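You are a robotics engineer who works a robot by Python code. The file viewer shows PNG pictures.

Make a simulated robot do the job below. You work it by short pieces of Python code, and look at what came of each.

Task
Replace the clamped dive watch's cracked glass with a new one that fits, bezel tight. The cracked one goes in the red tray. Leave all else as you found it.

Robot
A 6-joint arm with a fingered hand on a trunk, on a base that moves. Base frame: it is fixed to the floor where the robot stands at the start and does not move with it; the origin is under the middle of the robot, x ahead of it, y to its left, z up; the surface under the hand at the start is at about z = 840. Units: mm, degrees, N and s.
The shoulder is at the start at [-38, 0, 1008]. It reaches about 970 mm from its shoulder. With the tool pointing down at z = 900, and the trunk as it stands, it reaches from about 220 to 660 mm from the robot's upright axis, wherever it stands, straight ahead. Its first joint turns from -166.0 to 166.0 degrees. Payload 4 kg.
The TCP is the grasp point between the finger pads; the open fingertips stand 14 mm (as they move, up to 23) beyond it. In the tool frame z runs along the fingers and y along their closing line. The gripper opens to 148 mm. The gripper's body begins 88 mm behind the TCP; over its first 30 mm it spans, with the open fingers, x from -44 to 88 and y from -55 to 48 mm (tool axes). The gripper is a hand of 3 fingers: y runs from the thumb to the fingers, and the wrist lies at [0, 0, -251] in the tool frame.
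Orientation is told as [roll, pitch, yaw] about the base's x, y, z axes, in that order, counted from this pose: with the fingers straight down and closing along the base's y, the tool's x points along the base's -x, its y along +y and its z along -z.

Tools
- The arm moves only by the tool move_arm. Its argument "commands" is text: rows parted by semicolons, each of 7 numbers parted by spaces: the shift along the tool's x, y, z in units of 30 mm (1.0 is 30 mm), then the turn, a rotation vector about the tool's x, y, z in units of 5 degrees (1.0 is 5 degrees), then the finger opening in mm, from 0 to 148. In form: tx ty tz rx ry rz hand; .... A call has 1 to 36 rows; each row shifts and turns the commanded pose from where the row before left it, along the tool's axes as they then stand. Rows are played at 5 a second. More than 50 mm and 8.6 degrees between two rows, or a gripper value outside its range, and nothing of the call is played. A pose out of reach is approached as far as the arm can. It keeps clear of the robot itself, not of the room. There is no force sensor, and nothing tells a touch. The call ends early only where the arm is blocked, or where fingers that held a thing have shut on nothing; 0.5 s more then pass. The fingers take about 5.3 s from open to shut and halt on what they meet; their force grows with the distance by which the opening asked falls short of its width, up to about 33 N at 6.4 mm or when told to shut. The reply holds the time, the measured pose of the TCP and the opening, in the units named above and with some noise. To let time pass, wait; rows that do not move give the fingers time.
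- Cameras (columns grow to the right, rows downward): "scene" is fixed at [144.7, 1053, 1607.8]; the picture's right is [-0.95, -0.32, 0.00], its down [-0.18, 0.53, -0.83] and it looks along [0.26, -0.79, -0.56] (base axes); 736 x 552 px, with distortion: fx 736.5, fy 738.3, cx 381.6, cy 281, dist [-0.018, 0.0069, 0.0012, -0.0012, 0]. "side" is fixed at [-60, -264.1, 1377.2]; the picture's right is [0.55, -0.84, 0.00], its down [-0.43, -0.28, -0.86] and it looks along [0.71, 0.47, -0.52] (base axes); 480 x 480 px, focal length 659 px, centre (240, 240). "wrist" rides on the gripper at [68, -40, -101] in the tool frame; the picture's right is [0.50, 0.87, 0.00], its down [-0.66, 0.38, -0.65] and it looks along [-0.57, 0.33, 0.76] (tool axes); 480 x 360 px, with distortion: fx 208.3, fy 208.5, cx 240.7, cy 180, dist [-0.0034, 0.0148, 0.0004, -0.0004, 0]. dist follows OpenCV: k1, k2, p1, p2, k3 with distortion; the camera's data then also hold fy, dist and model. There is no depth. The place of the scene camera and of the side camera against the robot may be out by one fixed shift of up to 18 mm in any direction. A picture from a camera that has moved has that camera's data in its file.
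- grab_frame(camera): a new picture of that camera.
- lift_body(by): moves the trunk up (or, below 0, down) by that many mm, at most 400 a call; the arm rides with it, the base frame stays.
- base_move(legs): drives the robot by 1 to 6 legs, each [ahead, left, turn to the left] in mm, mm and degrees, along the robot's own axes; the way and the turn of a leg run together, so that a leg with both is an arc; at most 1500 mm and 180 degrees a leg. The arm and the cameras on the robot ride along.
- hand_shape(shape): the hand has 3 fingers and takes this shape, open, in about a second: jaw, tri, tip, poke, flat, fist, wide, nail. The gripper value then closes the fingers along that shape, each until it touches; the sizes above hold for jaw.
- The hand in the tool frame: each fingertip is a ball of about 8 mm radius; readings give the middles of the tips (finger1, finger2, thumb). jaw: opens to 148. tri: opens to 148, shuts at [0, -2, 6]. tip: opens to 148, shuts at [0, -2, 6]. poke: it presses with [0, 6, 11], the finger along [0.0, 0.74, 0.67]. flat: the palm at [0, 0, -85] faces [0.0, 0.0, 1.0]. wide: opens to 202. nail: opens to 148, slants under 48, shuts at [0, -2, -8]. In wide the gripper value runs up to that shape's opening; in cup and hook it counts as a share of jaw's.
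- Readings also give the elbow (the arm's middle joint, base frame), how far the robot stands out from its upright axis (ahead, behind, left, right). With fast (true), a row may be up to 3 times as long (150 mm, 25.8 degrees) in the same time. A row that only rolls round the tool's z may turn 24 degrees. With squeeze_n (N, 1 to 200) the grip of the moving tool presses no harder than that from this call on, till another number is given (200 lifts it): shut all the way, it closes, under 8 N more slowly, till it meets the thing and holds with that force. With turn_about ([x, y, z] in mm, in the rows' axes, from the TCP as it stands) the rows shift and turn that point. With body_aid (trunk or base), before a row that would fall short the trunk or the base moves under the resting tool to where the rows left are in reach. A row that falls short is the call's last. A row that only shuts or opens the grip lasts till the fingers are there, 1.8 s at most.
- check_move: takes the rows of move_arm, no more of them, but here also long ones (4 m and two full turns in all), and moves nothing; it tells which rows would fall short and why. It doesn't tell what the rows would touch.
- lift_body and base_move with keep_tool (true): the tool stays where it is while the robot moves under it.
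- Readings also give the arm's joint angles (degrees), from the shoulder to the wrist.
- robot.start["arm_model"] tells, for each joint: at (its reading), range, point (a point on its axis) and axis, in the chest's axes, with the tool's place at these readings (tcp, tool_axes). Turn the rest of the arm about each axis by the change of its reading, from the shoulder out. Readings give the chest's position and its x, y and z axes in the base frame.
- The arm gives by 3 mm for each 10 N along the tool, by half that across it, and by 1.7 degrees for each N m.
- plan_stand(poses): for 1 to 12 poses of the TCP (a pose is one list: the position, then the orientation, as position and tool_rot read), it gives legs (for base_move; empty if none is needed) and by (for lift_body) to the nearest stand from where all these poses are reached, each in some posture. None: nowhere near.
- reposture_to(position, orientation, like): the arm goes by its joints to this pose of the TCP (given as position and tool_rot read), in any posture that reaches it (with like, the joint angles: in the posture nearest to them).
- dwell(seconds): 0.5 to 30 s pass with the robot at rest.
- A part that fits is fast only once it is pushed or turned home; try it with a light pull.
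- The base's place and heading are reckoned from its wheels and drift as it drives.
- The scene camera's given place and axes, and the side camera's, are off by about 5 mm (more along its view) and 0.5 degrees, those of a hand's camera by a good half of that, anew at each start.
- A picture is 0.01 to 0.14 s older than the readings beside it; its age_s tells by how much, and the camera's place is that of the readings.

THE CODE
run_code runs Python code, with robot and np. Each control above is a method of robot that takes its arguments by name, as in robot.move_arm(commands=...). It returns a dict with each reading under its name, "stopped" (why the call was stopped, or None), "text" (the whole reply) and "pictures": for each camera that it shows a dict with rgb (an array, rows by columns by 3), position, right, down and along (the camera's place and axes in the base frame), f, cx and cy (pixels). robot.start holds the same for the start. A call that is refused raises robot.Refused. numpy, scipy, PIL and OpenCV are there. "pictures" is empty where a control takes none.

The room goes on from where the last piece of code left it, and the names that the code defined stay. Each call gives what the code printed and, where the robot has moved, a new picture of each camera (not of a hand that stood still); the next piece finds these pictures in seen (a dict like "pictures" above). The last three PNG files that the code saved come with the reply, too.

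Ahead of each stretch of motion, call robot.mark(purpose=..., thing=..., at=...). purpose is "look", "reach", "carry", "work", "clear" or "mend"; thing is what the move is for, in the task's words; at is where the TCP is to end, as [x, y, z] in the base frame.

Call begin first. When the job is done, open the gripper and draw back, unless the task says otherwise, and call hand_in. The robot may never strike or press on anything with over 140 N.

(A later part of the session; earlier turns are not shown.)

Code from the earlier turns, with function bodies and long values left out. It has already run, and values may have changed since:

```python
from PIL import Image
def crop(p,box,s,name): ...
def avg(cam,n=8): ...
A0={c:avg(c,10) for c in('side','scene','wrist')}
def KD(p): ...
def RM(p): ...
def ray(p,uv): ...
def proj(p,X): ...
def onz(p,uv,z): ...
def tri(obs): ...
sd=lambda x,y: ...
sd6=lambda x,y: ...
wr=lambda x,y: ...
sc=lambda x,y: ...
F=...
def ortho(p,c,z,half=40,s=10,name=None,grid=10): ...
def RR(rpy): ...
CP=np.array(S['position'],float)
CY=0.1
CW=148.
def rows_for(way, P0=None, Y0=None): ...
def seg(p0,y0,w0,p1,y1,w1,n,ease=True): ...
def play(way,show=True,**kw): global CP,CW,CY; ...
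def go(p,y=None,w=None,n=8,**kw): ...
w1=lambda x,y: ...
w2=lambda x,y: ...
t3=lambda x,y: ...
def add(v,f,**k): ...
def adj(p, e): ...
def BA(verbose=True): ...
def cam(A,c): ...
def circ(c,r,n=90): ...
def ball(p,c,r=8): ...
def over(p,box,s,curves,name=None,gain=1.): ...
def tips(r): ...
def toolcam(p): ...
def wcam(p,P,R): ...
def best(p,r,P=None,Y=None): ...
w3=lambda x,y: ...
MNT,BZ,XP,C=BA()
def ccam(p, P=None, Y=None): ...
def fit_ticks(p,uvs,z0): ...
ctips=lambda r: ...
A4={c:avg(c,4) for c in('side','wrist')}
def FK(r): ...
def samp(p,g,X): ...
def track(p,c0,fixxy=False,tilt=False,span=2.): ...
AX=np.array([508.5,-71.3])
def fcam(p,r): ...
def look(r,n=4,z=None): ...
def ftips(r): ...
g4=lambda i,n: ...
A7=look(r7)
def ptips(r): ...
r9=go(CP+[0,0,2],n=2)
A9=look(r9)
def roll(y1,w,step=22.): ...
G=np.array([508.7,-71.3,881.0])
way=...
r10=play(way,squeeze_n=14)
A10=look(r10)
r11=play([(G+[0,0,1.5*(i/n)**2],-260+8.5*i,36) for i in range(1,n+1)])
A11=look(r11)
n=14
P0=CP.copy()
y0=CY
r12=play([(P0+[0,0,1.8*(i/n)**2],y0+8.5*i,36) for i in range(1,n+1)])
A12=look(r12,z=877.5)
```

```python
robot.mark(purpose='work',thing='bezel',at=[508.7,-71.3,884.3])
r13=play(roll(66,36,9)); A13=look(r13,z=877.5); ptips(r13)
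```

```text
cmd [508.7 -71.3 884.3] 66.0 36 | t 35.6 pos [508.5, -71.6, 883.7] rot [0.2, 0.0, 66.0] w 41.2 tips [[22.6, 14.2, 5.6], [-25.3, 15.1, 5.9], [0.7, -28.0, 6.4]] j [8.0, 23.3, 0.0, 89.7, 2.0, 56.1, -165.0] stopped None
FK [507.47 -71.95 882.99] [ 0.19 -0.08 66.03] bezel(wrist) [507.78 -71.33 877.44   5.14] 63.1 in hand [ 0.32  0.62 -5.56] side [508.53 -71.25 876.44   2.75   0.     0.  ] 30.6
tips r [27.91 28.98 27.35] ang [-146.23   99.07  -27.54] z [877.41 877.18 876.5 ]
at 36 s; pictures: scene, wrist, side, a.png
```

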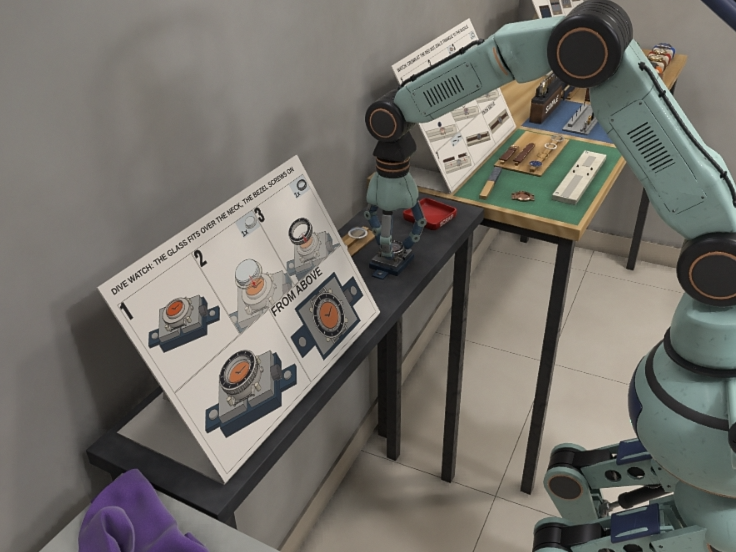

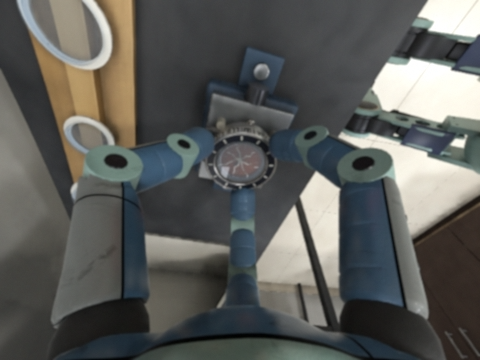

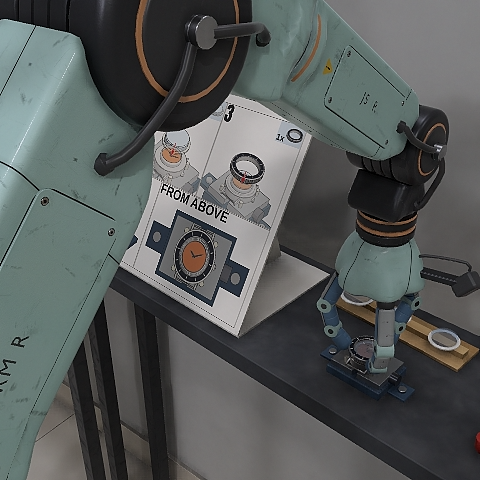

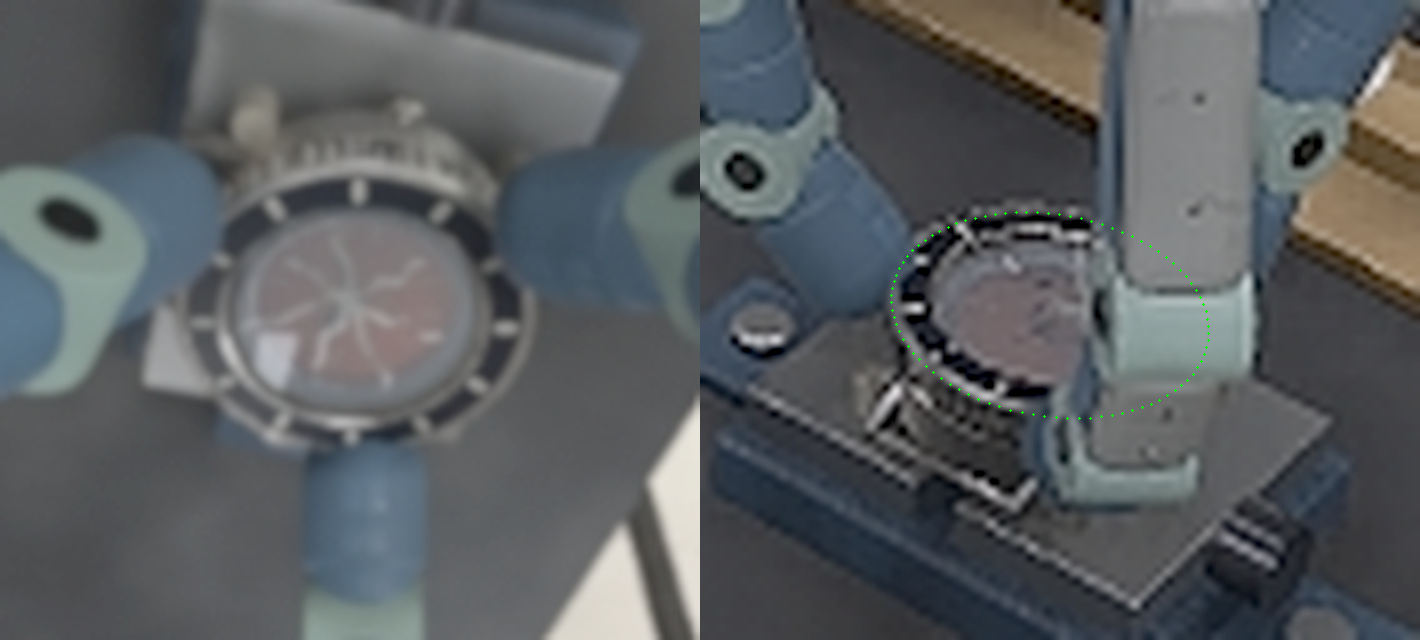

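```python
for A in (A10,A11,A12,A13): print(track(fcam(A['wrist'],A['r']),np.r_[AX,877],tilt=True))
robot.mark(purpose='work',thing='bezel',at=[508.7,-71.3,887.3])
r14=go(CP+[0,0,3],n=3); A14=look(r14,z=880); ptips(r14); print(track(fcam(A14['wrist'],r14),np.r_[AX,880],tilt=True))
```

```text
(array([508.11, -71.95, 876.74,  10.14,   0.94,  -0.23]), np.float64(73.8))
(array([508.7 , -70.91, 877.  ,   8.98,  -0.16,  -0.35]), np.float64(53.8))
(array([507.45, -70.8 , 877.18,   7.35,  -0.29,  -1.16]), np.float64(74.4))
(array([507.78, -71.16, 877.16,   5.2 ,  -0.34,   0.93]), np.float64(63.3))
cmd [508.7 -71.3 887.3] 66.0 36.0 | t 36.3 pos [508.4, -70.4, 881.5] rot [0.3, 0.0, 65.9] w 40.9 tips [[22.6, 14.2, 5.6], [-24.2, 14.3, 5.9], [0.7, -28.0, 6.4]] j [8.0, 23.3, 0.0, 89.6, 2.0, 56.3, -164.9] stopped None
FK [507.52 -72.   883.31] [ 0.3  -0.06 65.94] bezel(wrist) [507.65 -71.77 877.38   4.82] 62.7 in hand [ 0.13  0.22 -5.93] side [508.53 -71.25 876.72   5.23   0.     0.  ] 41.2
tips r [27.9  27.57 27.41] ang [-146.19   98.75  -27.68] z [877.76 877.51 876.76]
(array([507.69, -71.86, 877.37,   4.66,   0.54,   0.24]), np.float64(62.9))
at 36 s; pictures: scene, wrist, side, a.png
```

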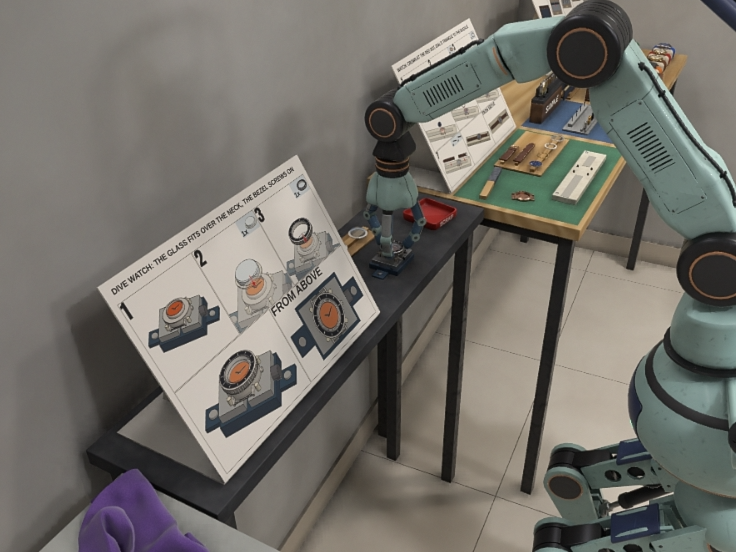

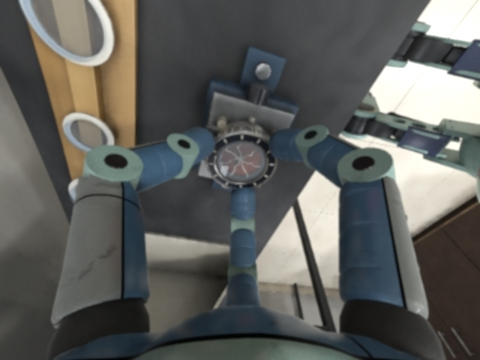

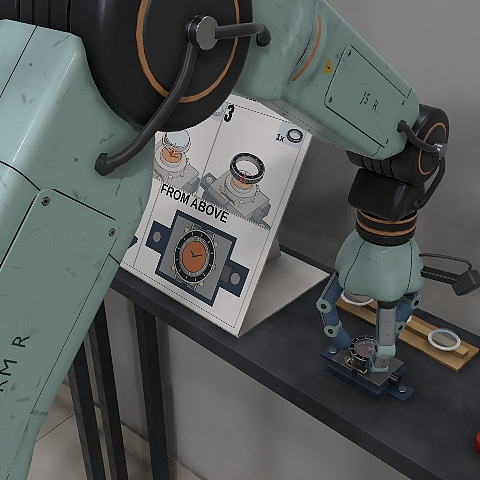

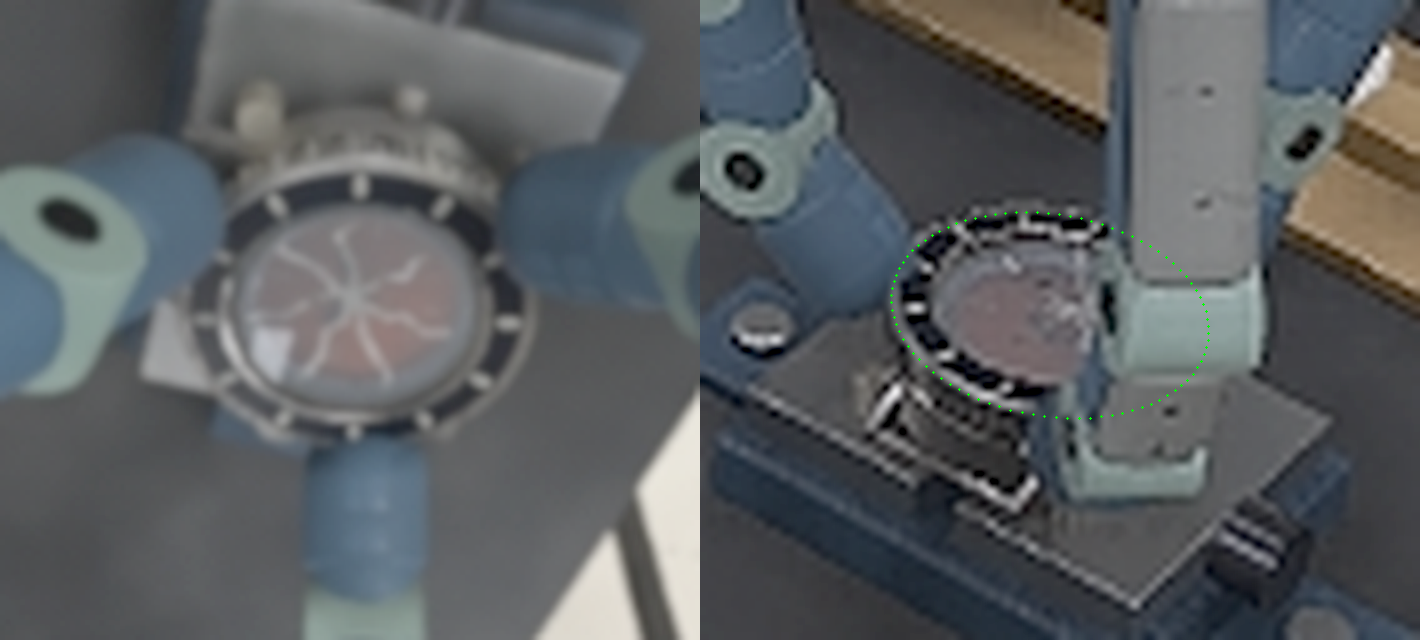

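```python
As=[A4,A7,A9,A10,A11,A12,A13,A14]
ims=[over(cam(A,'side'),(342,330,396,376),9,[circ(BZ,22.5)],None,1.5) for A in [A0]+As]
Image.fromarray(np.vstack([np.hstack(ims[i:i+3]) for i in(0,3,6)])).save('a.png')
```

```text
at 36 s; pictures: a.png
```

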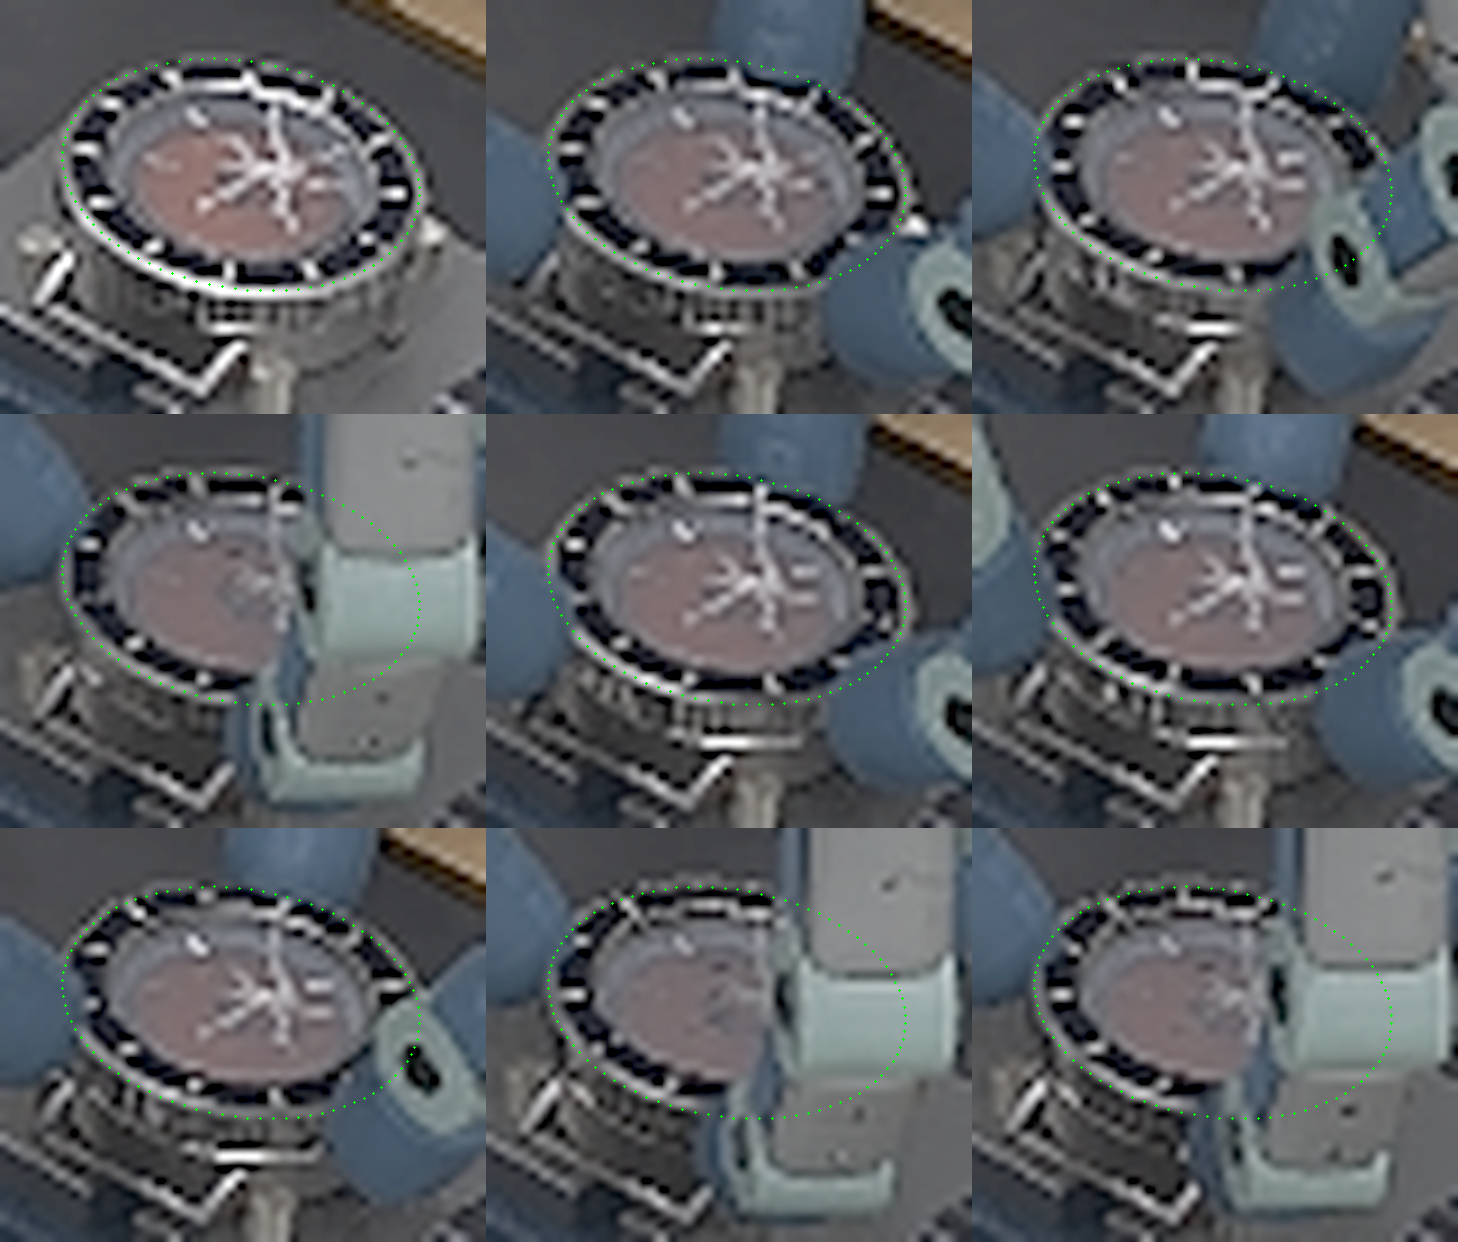

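```python
G=np.array([508.9,-71.0,881.6])
robot.mark(purpose='reach',thing='bezel',at=list(G))
n=15; y0=CY; Pm=np.r_[CP[:2],883]
way=[(Pm,CY,36),(Pm,CY,56),(G,CY-8,56)]+[(G,y0-8+(-260-y0+8)*i/n,56) for i in range(1,n+1)]+[(G,-260,36),(G,-260,36)]
r15=play(way,squeeze_n=14); A15=look(r15); ptips(r15)
robot.mark(purpose='work',thing='bezel',at=[508.9,-71.0,884.6])
n=14
r16=play([(G+[0,0,3*(i/n)**2],-260+8.5*i,36) for i in range(1,n+1)]); A16=look(r16,z=878); ptips(r16)
```

```text
cmd [508.9 -71.  881.6] -260 36 | t 42.0 pos [509.1, -70.1, 880.2] rot [0.2, 0.0, 99.9] w 41.5 tips [[23.7, 13.8, 5.0], [-24.2, 14.1, 6.2], [0.7, -28.0, 6.4]] j [7.8, 23.6, 0.0, 89.6, 1.8, 55.9, 161.4] stopped None
FK [508.32 -70.53 880.69] [ 0.14 -0.03 99.94] bezel(wrist) [507.99 -70.97 877.17   5.18] 80.7 in hand [-0.33 -0.44 -3.52] side [508.53 -71.25 876.78   5.98   0.     0.  ] 79.0
tips r [26.77 28.72 27.94] ang [-111.22  129.47   10.13] z [875.72 874.54 874.22]
cmd [508.9 -71.  884.6] -141.0 36 | t 45.2 pos [508.1, -69.9, 885.2] rot [0.1, 0.1, -140.9] w 42.2 tips [[24.5, 13.1, 5.0], [-22.7, 15.3, 4.6], [0.7, -28.0, 6.4]] j [7.9, 23.1, 0.0, 89.5, 1.8, 56.2, 42.2] stopped None
FK [508.66 -71.4  886.12] [   0.14    0.09 -140.94] bezel(wrist) [509.91 -70.56 883.43   6.51] 56.2 in hand [ 1.25  0.84 -2.69] side [508.53 -71.25 883.01   5.93   0.     0.  ] 71.9
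tips r [27.93 27.42 27.82] ang [  10.65 -106.56  127.47] z [881.19 881.52 879.65]
at 45 s; pictures: scene, wrist, side, a.png
```

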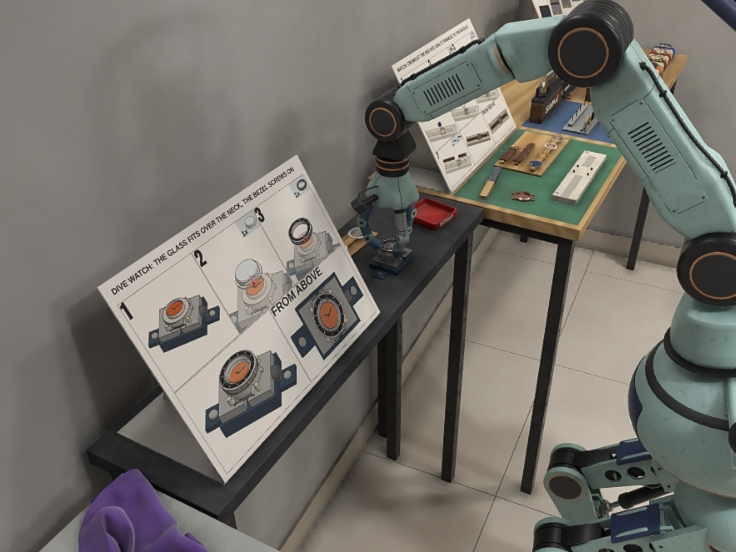

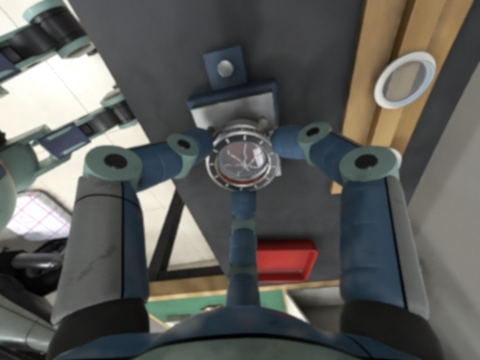

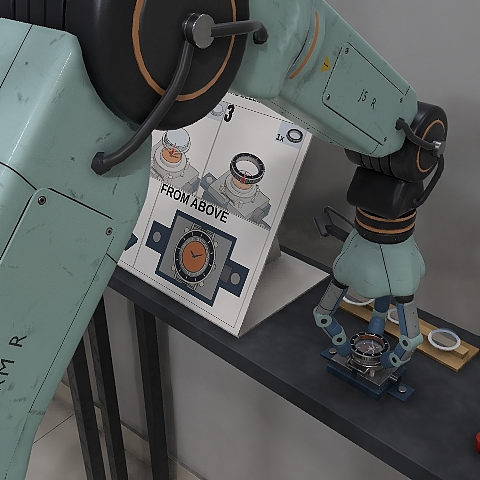

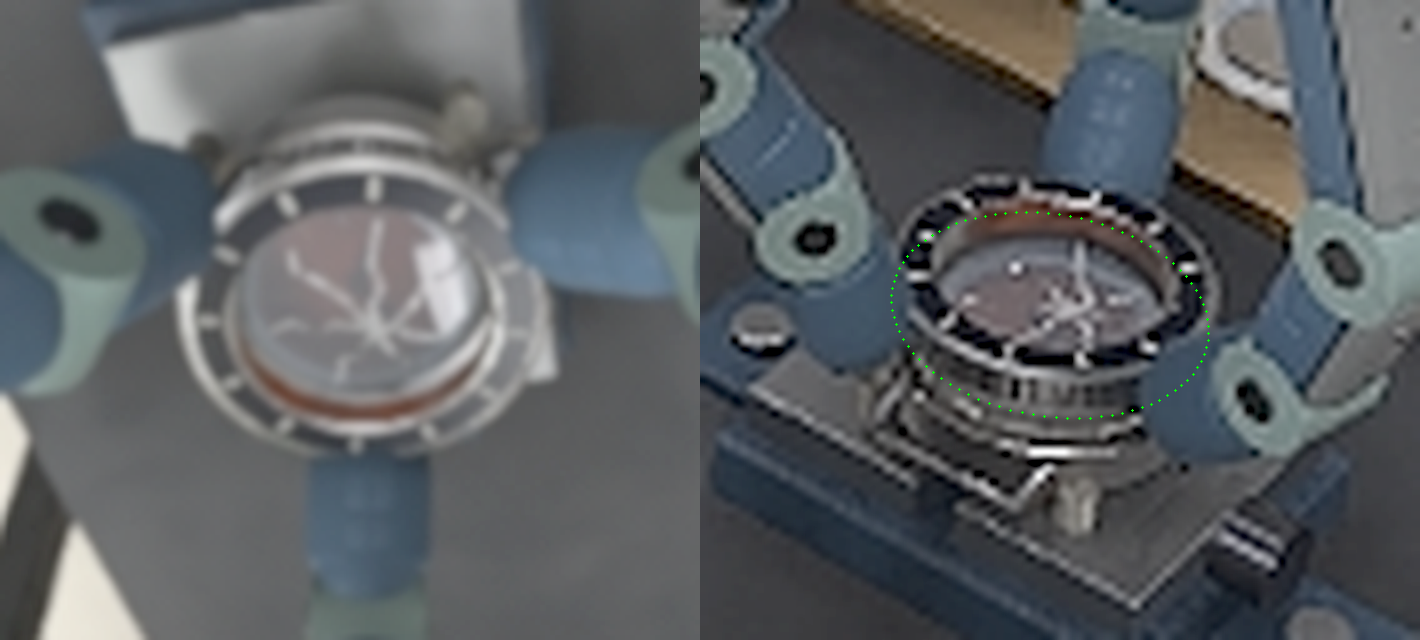

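```python
from scipy.interpolate import CubicSpline, PchipInterpolator
for n,w,s in [('tray FP',(338/3,226/3),(590,215)),('tray NP',(440/3,95/3),(840,318)),('tray FM',(132/3,42/3),(765,103))]:
    print(n,*tri([(C['w0'],w),(C['scene'],sc(*s))]))
print('wood corner',onz(C['w1'],(915/3,742/3),865))
def ss(t): t=np.clip(t,0,1); return t*t*(3-2*t)
def arc(p1,y1,w1,ztop,n,a=.2,b=.8,wspan=(0,1)):
    p0=CP.copy();p1=np.array(p1,float);out=[]
    for i in range(1,n+1):
        t=i/n; h=ss((t-a)/(b-a)); z=p0[2]+(ztop-p0[2])*ss(t/.45) if t<.5 else ztop+(p1[2]-ztop)*ss((t-.55)/.45)
        out.append((np.r_[p0[:2]+(p1[:2]-p0[:2])*h,z],CY+(y1-CY)*np.clip((t-a*.7)/(min(1,b+.1)-a*.7),0,1),CW+(w1-CW)*np.clip((t-wspan[0])/(wspan[1]-wspan[0]),0,1)))
    return out
PARK=np.array([524.,-178.])
robot.mark(purpose='carry',thing='bezel',at=[*PARK,855])
r17=play(arc([*PARK,862],-80,36,915,18,a=.25,b=.75))
A17={c:avg(c,8) for c in('side','wrist','scene')}; p=fcam(A17['wrist'],r17); print(FK(r17),track(p,np.r_[PARK,859],tilt=True))
over(p,(120,20,360,240),5,[],'a.png',1.4)
over(cam(A17,'side'),(338,330,398,385),18,[],'b.png',1.4)
over(cam(A17,'scene'),(360,190,470,280),10,[],'c.png',1.4)
```

```text
tray FP [ 535.97 -237.4   857.43] [np.float64(0.1), np.float64(0.1)]
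tray NP [ 462.1  -209.59  855.51] [np.float64(0.9), np.float64(0.9)]
tray FM [ 509.15 -314.25  855.23] [np.float64(1.0), np.float64(1.0)]
wood corner [ 650.63 -349.65  865.  ]
cmd [ 524. -178.  862.] -80.0 36.0 | t 49.0 pos [522.9, -178.1, 861.2] rot [-0.1, -0.1, -80.1] w 41.9 tips [[25.0, 12.9, 5.1], [-22.6, 14.0, 4.7], [0.7, -28.0, 6.4]] j [18.5, 30.7, 0.0, 80.8, 4.0, 58.0, -30.2] stopped None
(array([ 523.15, -178.28,  862.15]), array([ -0.08,  -0.1 , -80.09])) (array([ 523.42, -177.82,  858.5 ,    6.52,    0.51,   -0.58]), np.float64(82.5))
at 49 s; pictures: scene, wrist, side, a.png, b.png, c.png
```

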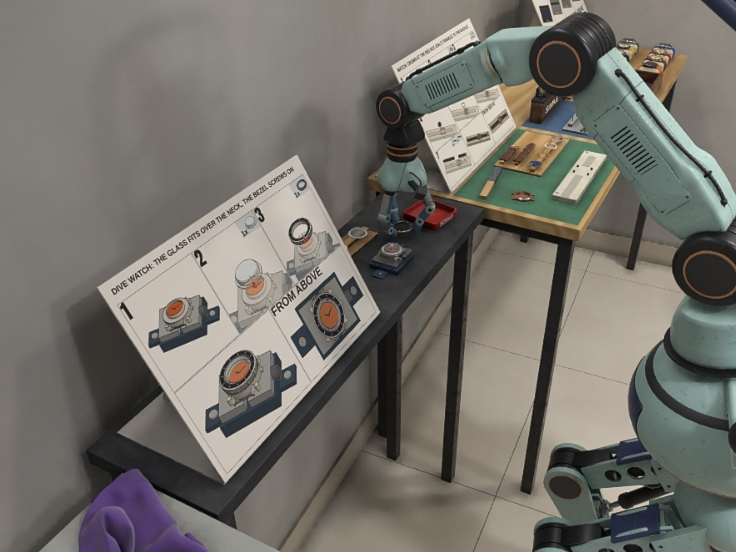

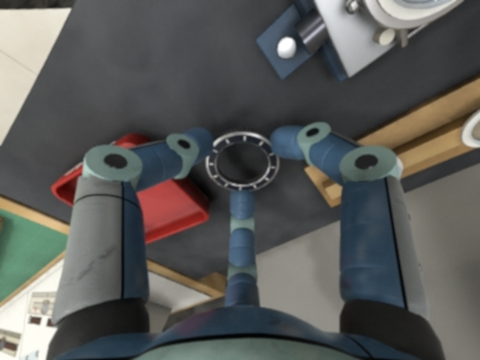

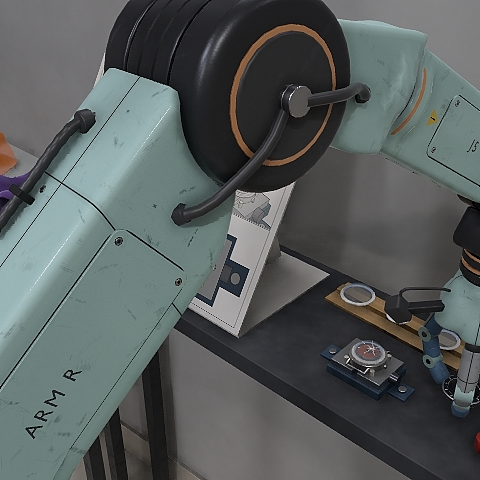

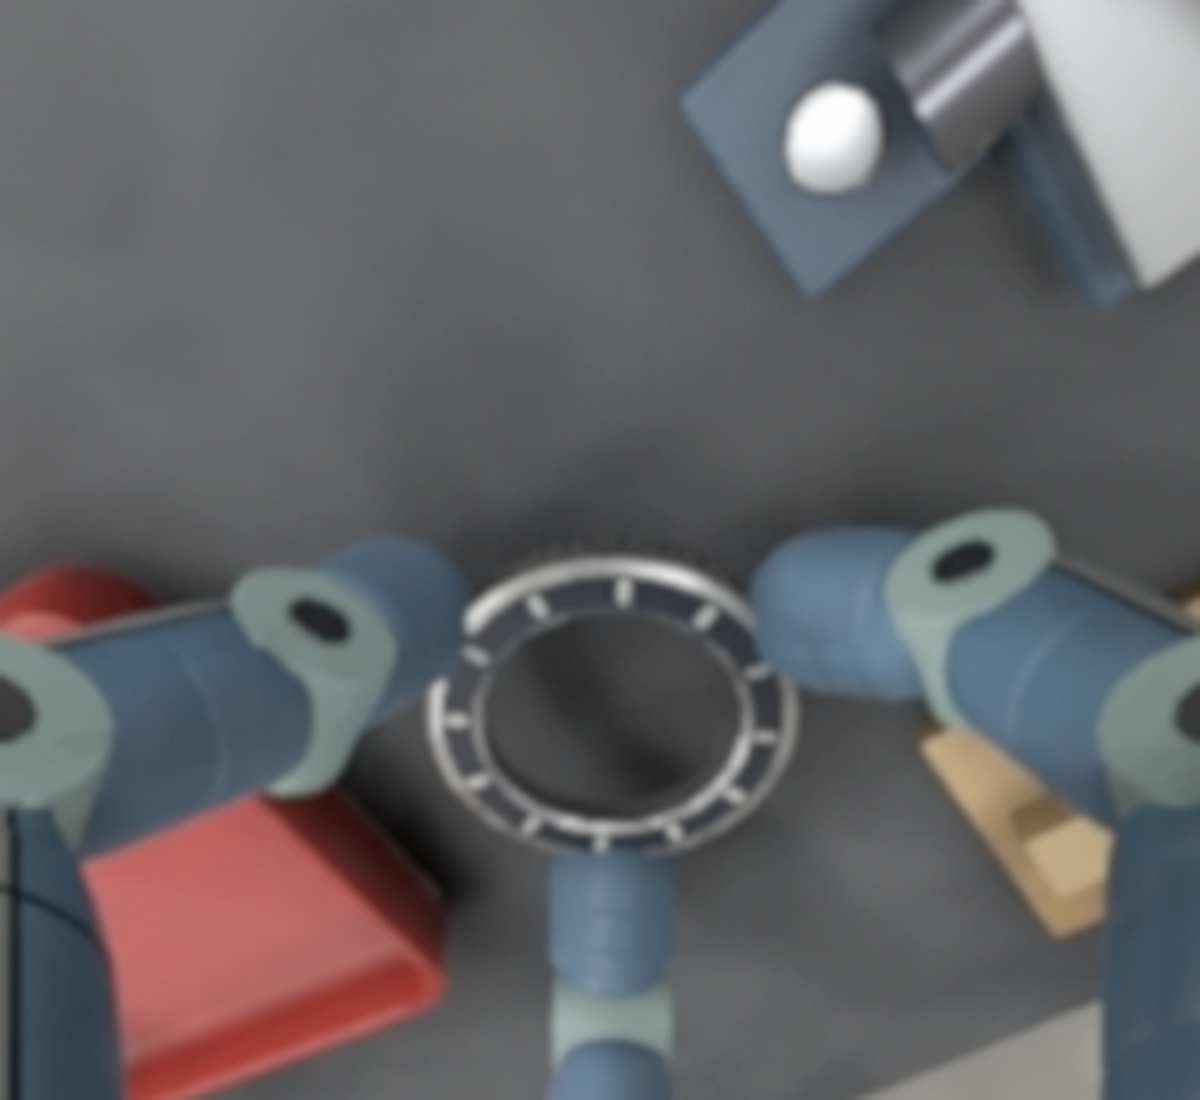

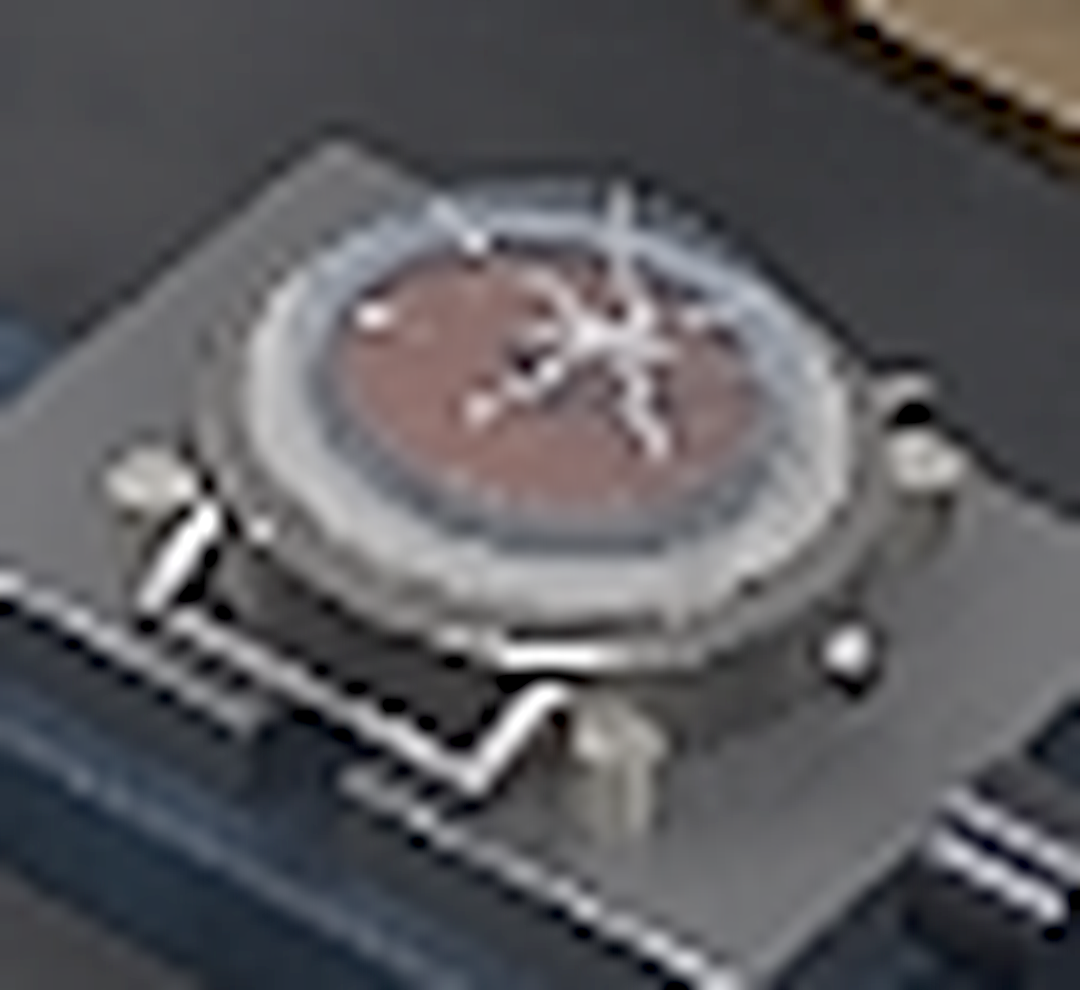

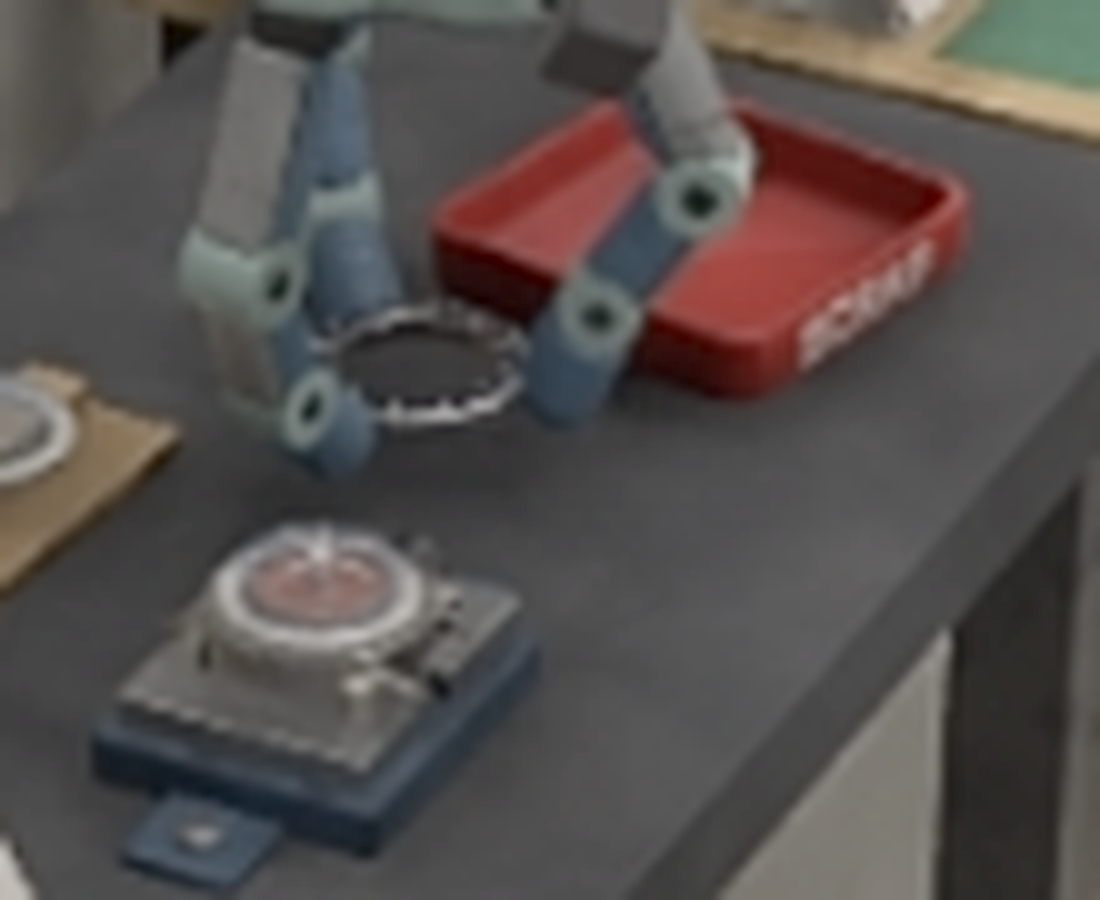

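```python
robot.mark(purpose='carry',thing='bezel',at=[*PARK,853.5])
r18=go([*PARK,853.5],n=4); A18={'wrist':avg('wrist',4)}; print(FK(r18),track(fcam(A18['wrist'],r18),np.r_[PARK,851],tilt=True))
robot.mark(purpose='clear',thing='bezel',at=[*PARK,854.5])
r19=play([(CP.copy(),CY,48),(CP+[0,0,1],CY,56)]); A19={c:avg(c,6) for c in('side','wrist')}; print(FK(r19),track(fcam(A19['wrist'],r19),np.r_[PARK,847.5],span=4),track(fcam(A19['wrist'],r19),np.r_[PARK,847.5],span=4,tilt=True))
over(fcam(A19['wrist'],r19),(150,90,330,240),6,[],'a.png',1.4)
ps=cam(A0,'side')
ims=[ortho(cam(A17,'side'),AX,872,30,8)]+[ortho(ps,onz(ps,F[k]['side'],854),854,30,8) for k in['g1','g2','g3']]
g4(ims,'b.png')
for k,e in(('g1',[('w1',t3(1170,75))]),('g2',[('w1',t3(1031,291))]),('g3',[('w1',t3(939,440))])):
    print(k,*tri([(C['w0' if c=='wrist' else c],uv) for c,uv in F[k].items()]+[(C[v],uv) for v,uv in e]))
```

```text
cmd [ 524.  -178.   853.5] -80.0 36.0 | t 50.3 pos [523.1, -178.1, 854.6] rot [-0.1, -0.2, -80.3] w 41.9 tips [[25.1, 13.8, 5.0], [-22.6, 14.0, 4.7], [0.7, -28.0, 6.4]] j [18.4, 31.2, 0.0, 81.2, 3.9, 57.0, -30.0] stopped None
(array([ 523.27, -178.27,  854.9 ]), array([ -0.05,  -0.23, -80.19])) (array([ 523.59, -177.87,  851.17,    6.44,    0.58,   -0.68]), np.float64(87.4))
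cmd [ 524.  -178.   854.5] -80.0 56 | t 51.6 pos [522.9, -178.0, 854.9] rot [-0.1, -0.2, -80.3] w 59.6 tips [[34.1, 20.1, 5.3], [-33.5, 19.1, 6.1], [0.5, -35.1, 6.2]] j [18.4, 31.1, 0.0, 81.3, 4.0, 57.1, -30.1] stopped None
(array([ 522.58, -177.61,  855.28]), array([ -0.09,  -0.11, -80.15])) (array([ 522.02, -176.71,  845.57,    6.19,    0.  ,    0.  ]), np.float64(86.6)) (array([ 521.5 , -176.11,  846.52,    5.83,   -0.83,   -0.75]), np.float64(86.6))
g1 [628.75  -4.31 852.9 ] [np.float64(0.5), np.float64(0.3), np.float64(0.7)]
g2 [614.08 -68.17 853.66] [np.float64(0.4), np.float64(0.6), np.float64(0.9)]
g3 [ 599.71 -132.52  853.9 ] [np.float64(0.2), np.float64(0.1), np.float64(0.5), np.float64(0.4)]
at 52 s; pictures: scene, wrist, side, a.png, b.png
```

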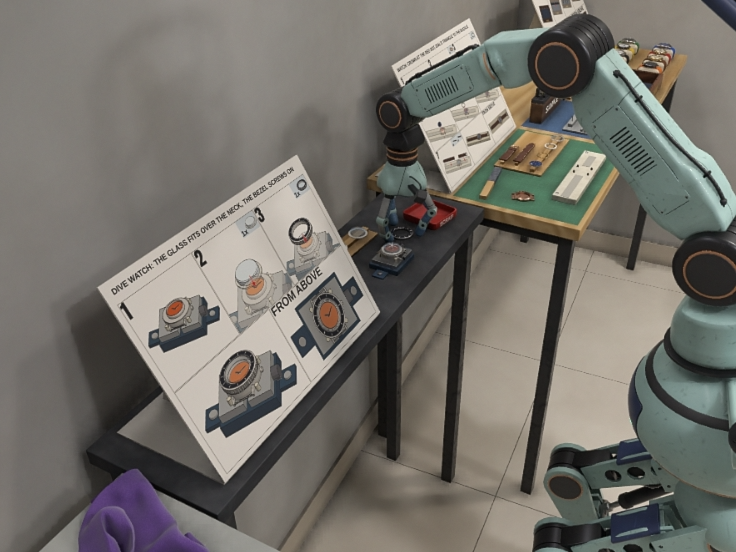

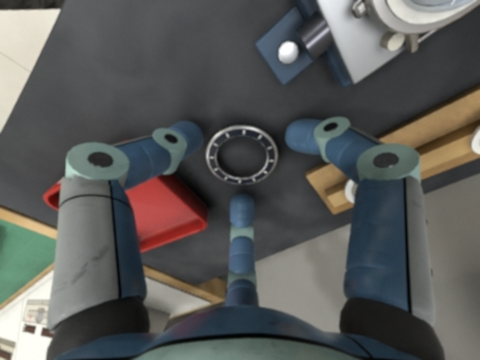

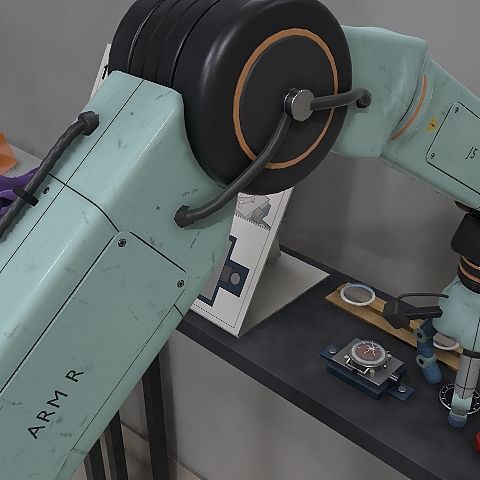

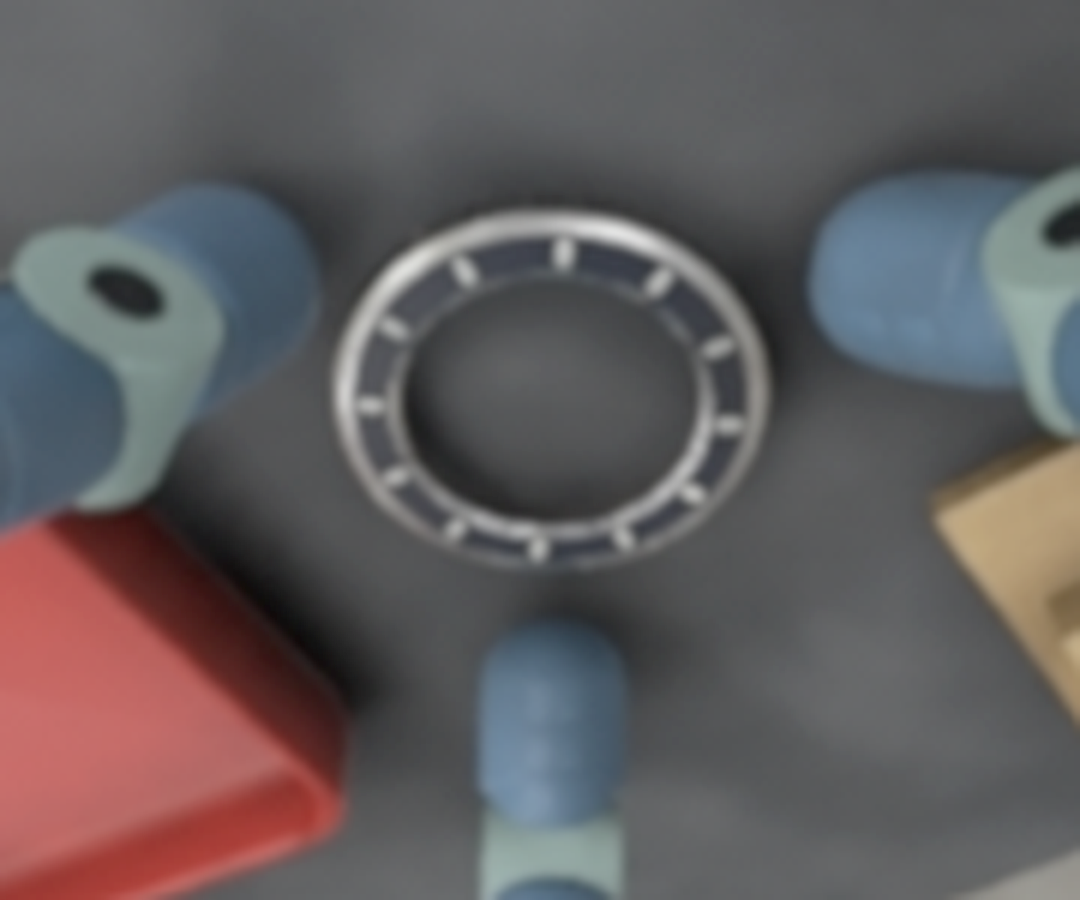

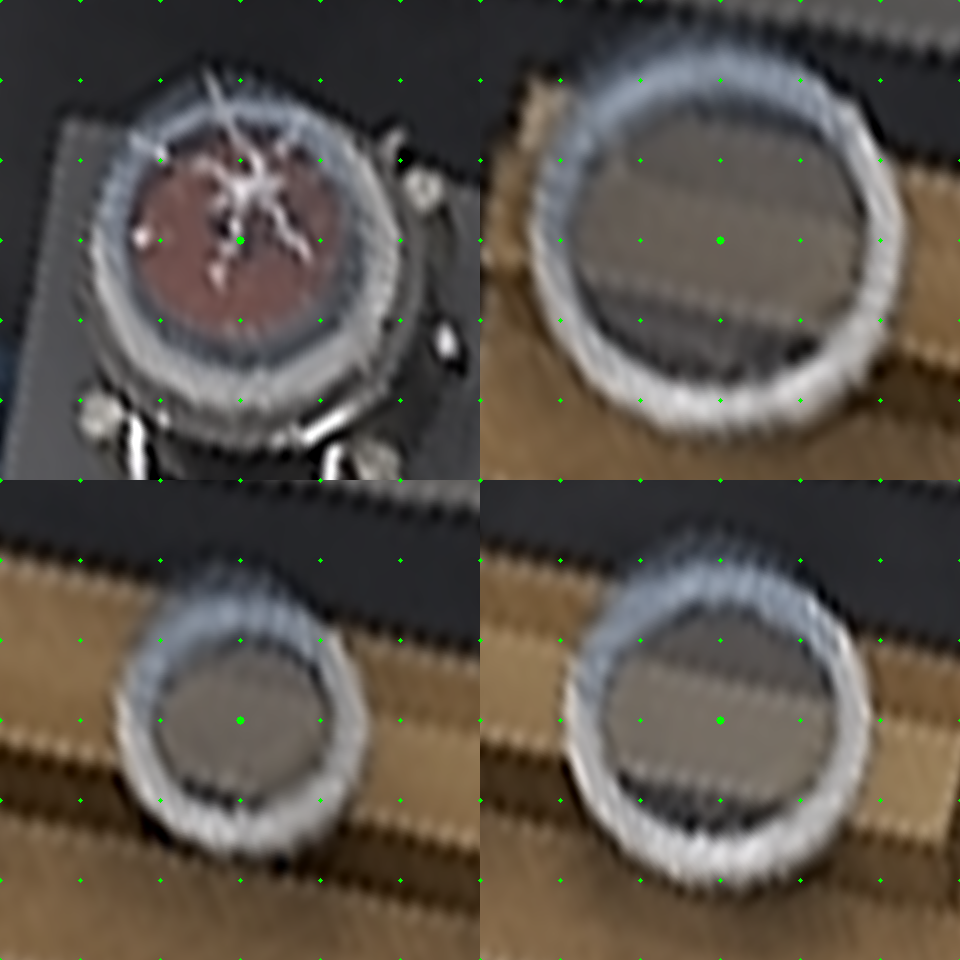

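```python
BEZ=np.array([522.1,-176.8,846.])
robot.mark(purpose='reach',thing='cracked glass',at=[509,-71.3,882])
r20=play(arc([509.0,-71.0,895],-70,52,915,15,a=.3,b=.85))
A20={c:avg(c,10) for c in('side','wrist')}; p=fcam(A20['wrist'],r20); print(FK(r20))
prof=[(22.5,868.5),(19,870),(19,872.5),(15.5,876.5)]
cs=[circ(np.r_[AX,z],r,60) for r,z in prof]
Image.fromarray(np.hstack([over(p,(200,100,280,180),10,c,None,1.2) for c in([],cs)])).save('a.png')
p=fcam(A19['wrist'],r19); Image.fromarray(np.vstack([over(p,(340,0,480,70),9,c,None,1.) for c in([],cs)])).save('b.png')
cs2=[circ(np.r_[BZ[:2],z-.5],r,60) for r,z in prof]
Image.fromarray(np.hstack([over(cam(A17,'side'),(342,332,396,378),15,c,None,1.4) for c in([],cs2)])).save('c.png')
```

```text
cmd [509. -71. 895.] -70.0 52.0 | t 54.9 pos [508.5, -70.4, 896.0] rot [0.1, -0.1, -70.3] w 52.3 tips [[28.0, 16.9, 5.9], [-29.7, 16.3, 5.3], [0.3, -33.1, 5.3]] j [7.9, 22.4, 0.0, 88.8, 1.7, 57.6, -28.3] stopped None
(array([508.94, -71.4 , 896.64]), array([  0.11,  -0.15, -70.35]))
at 55 s; pictures: scene, wrist, side, a.png, b.png, c.png
```

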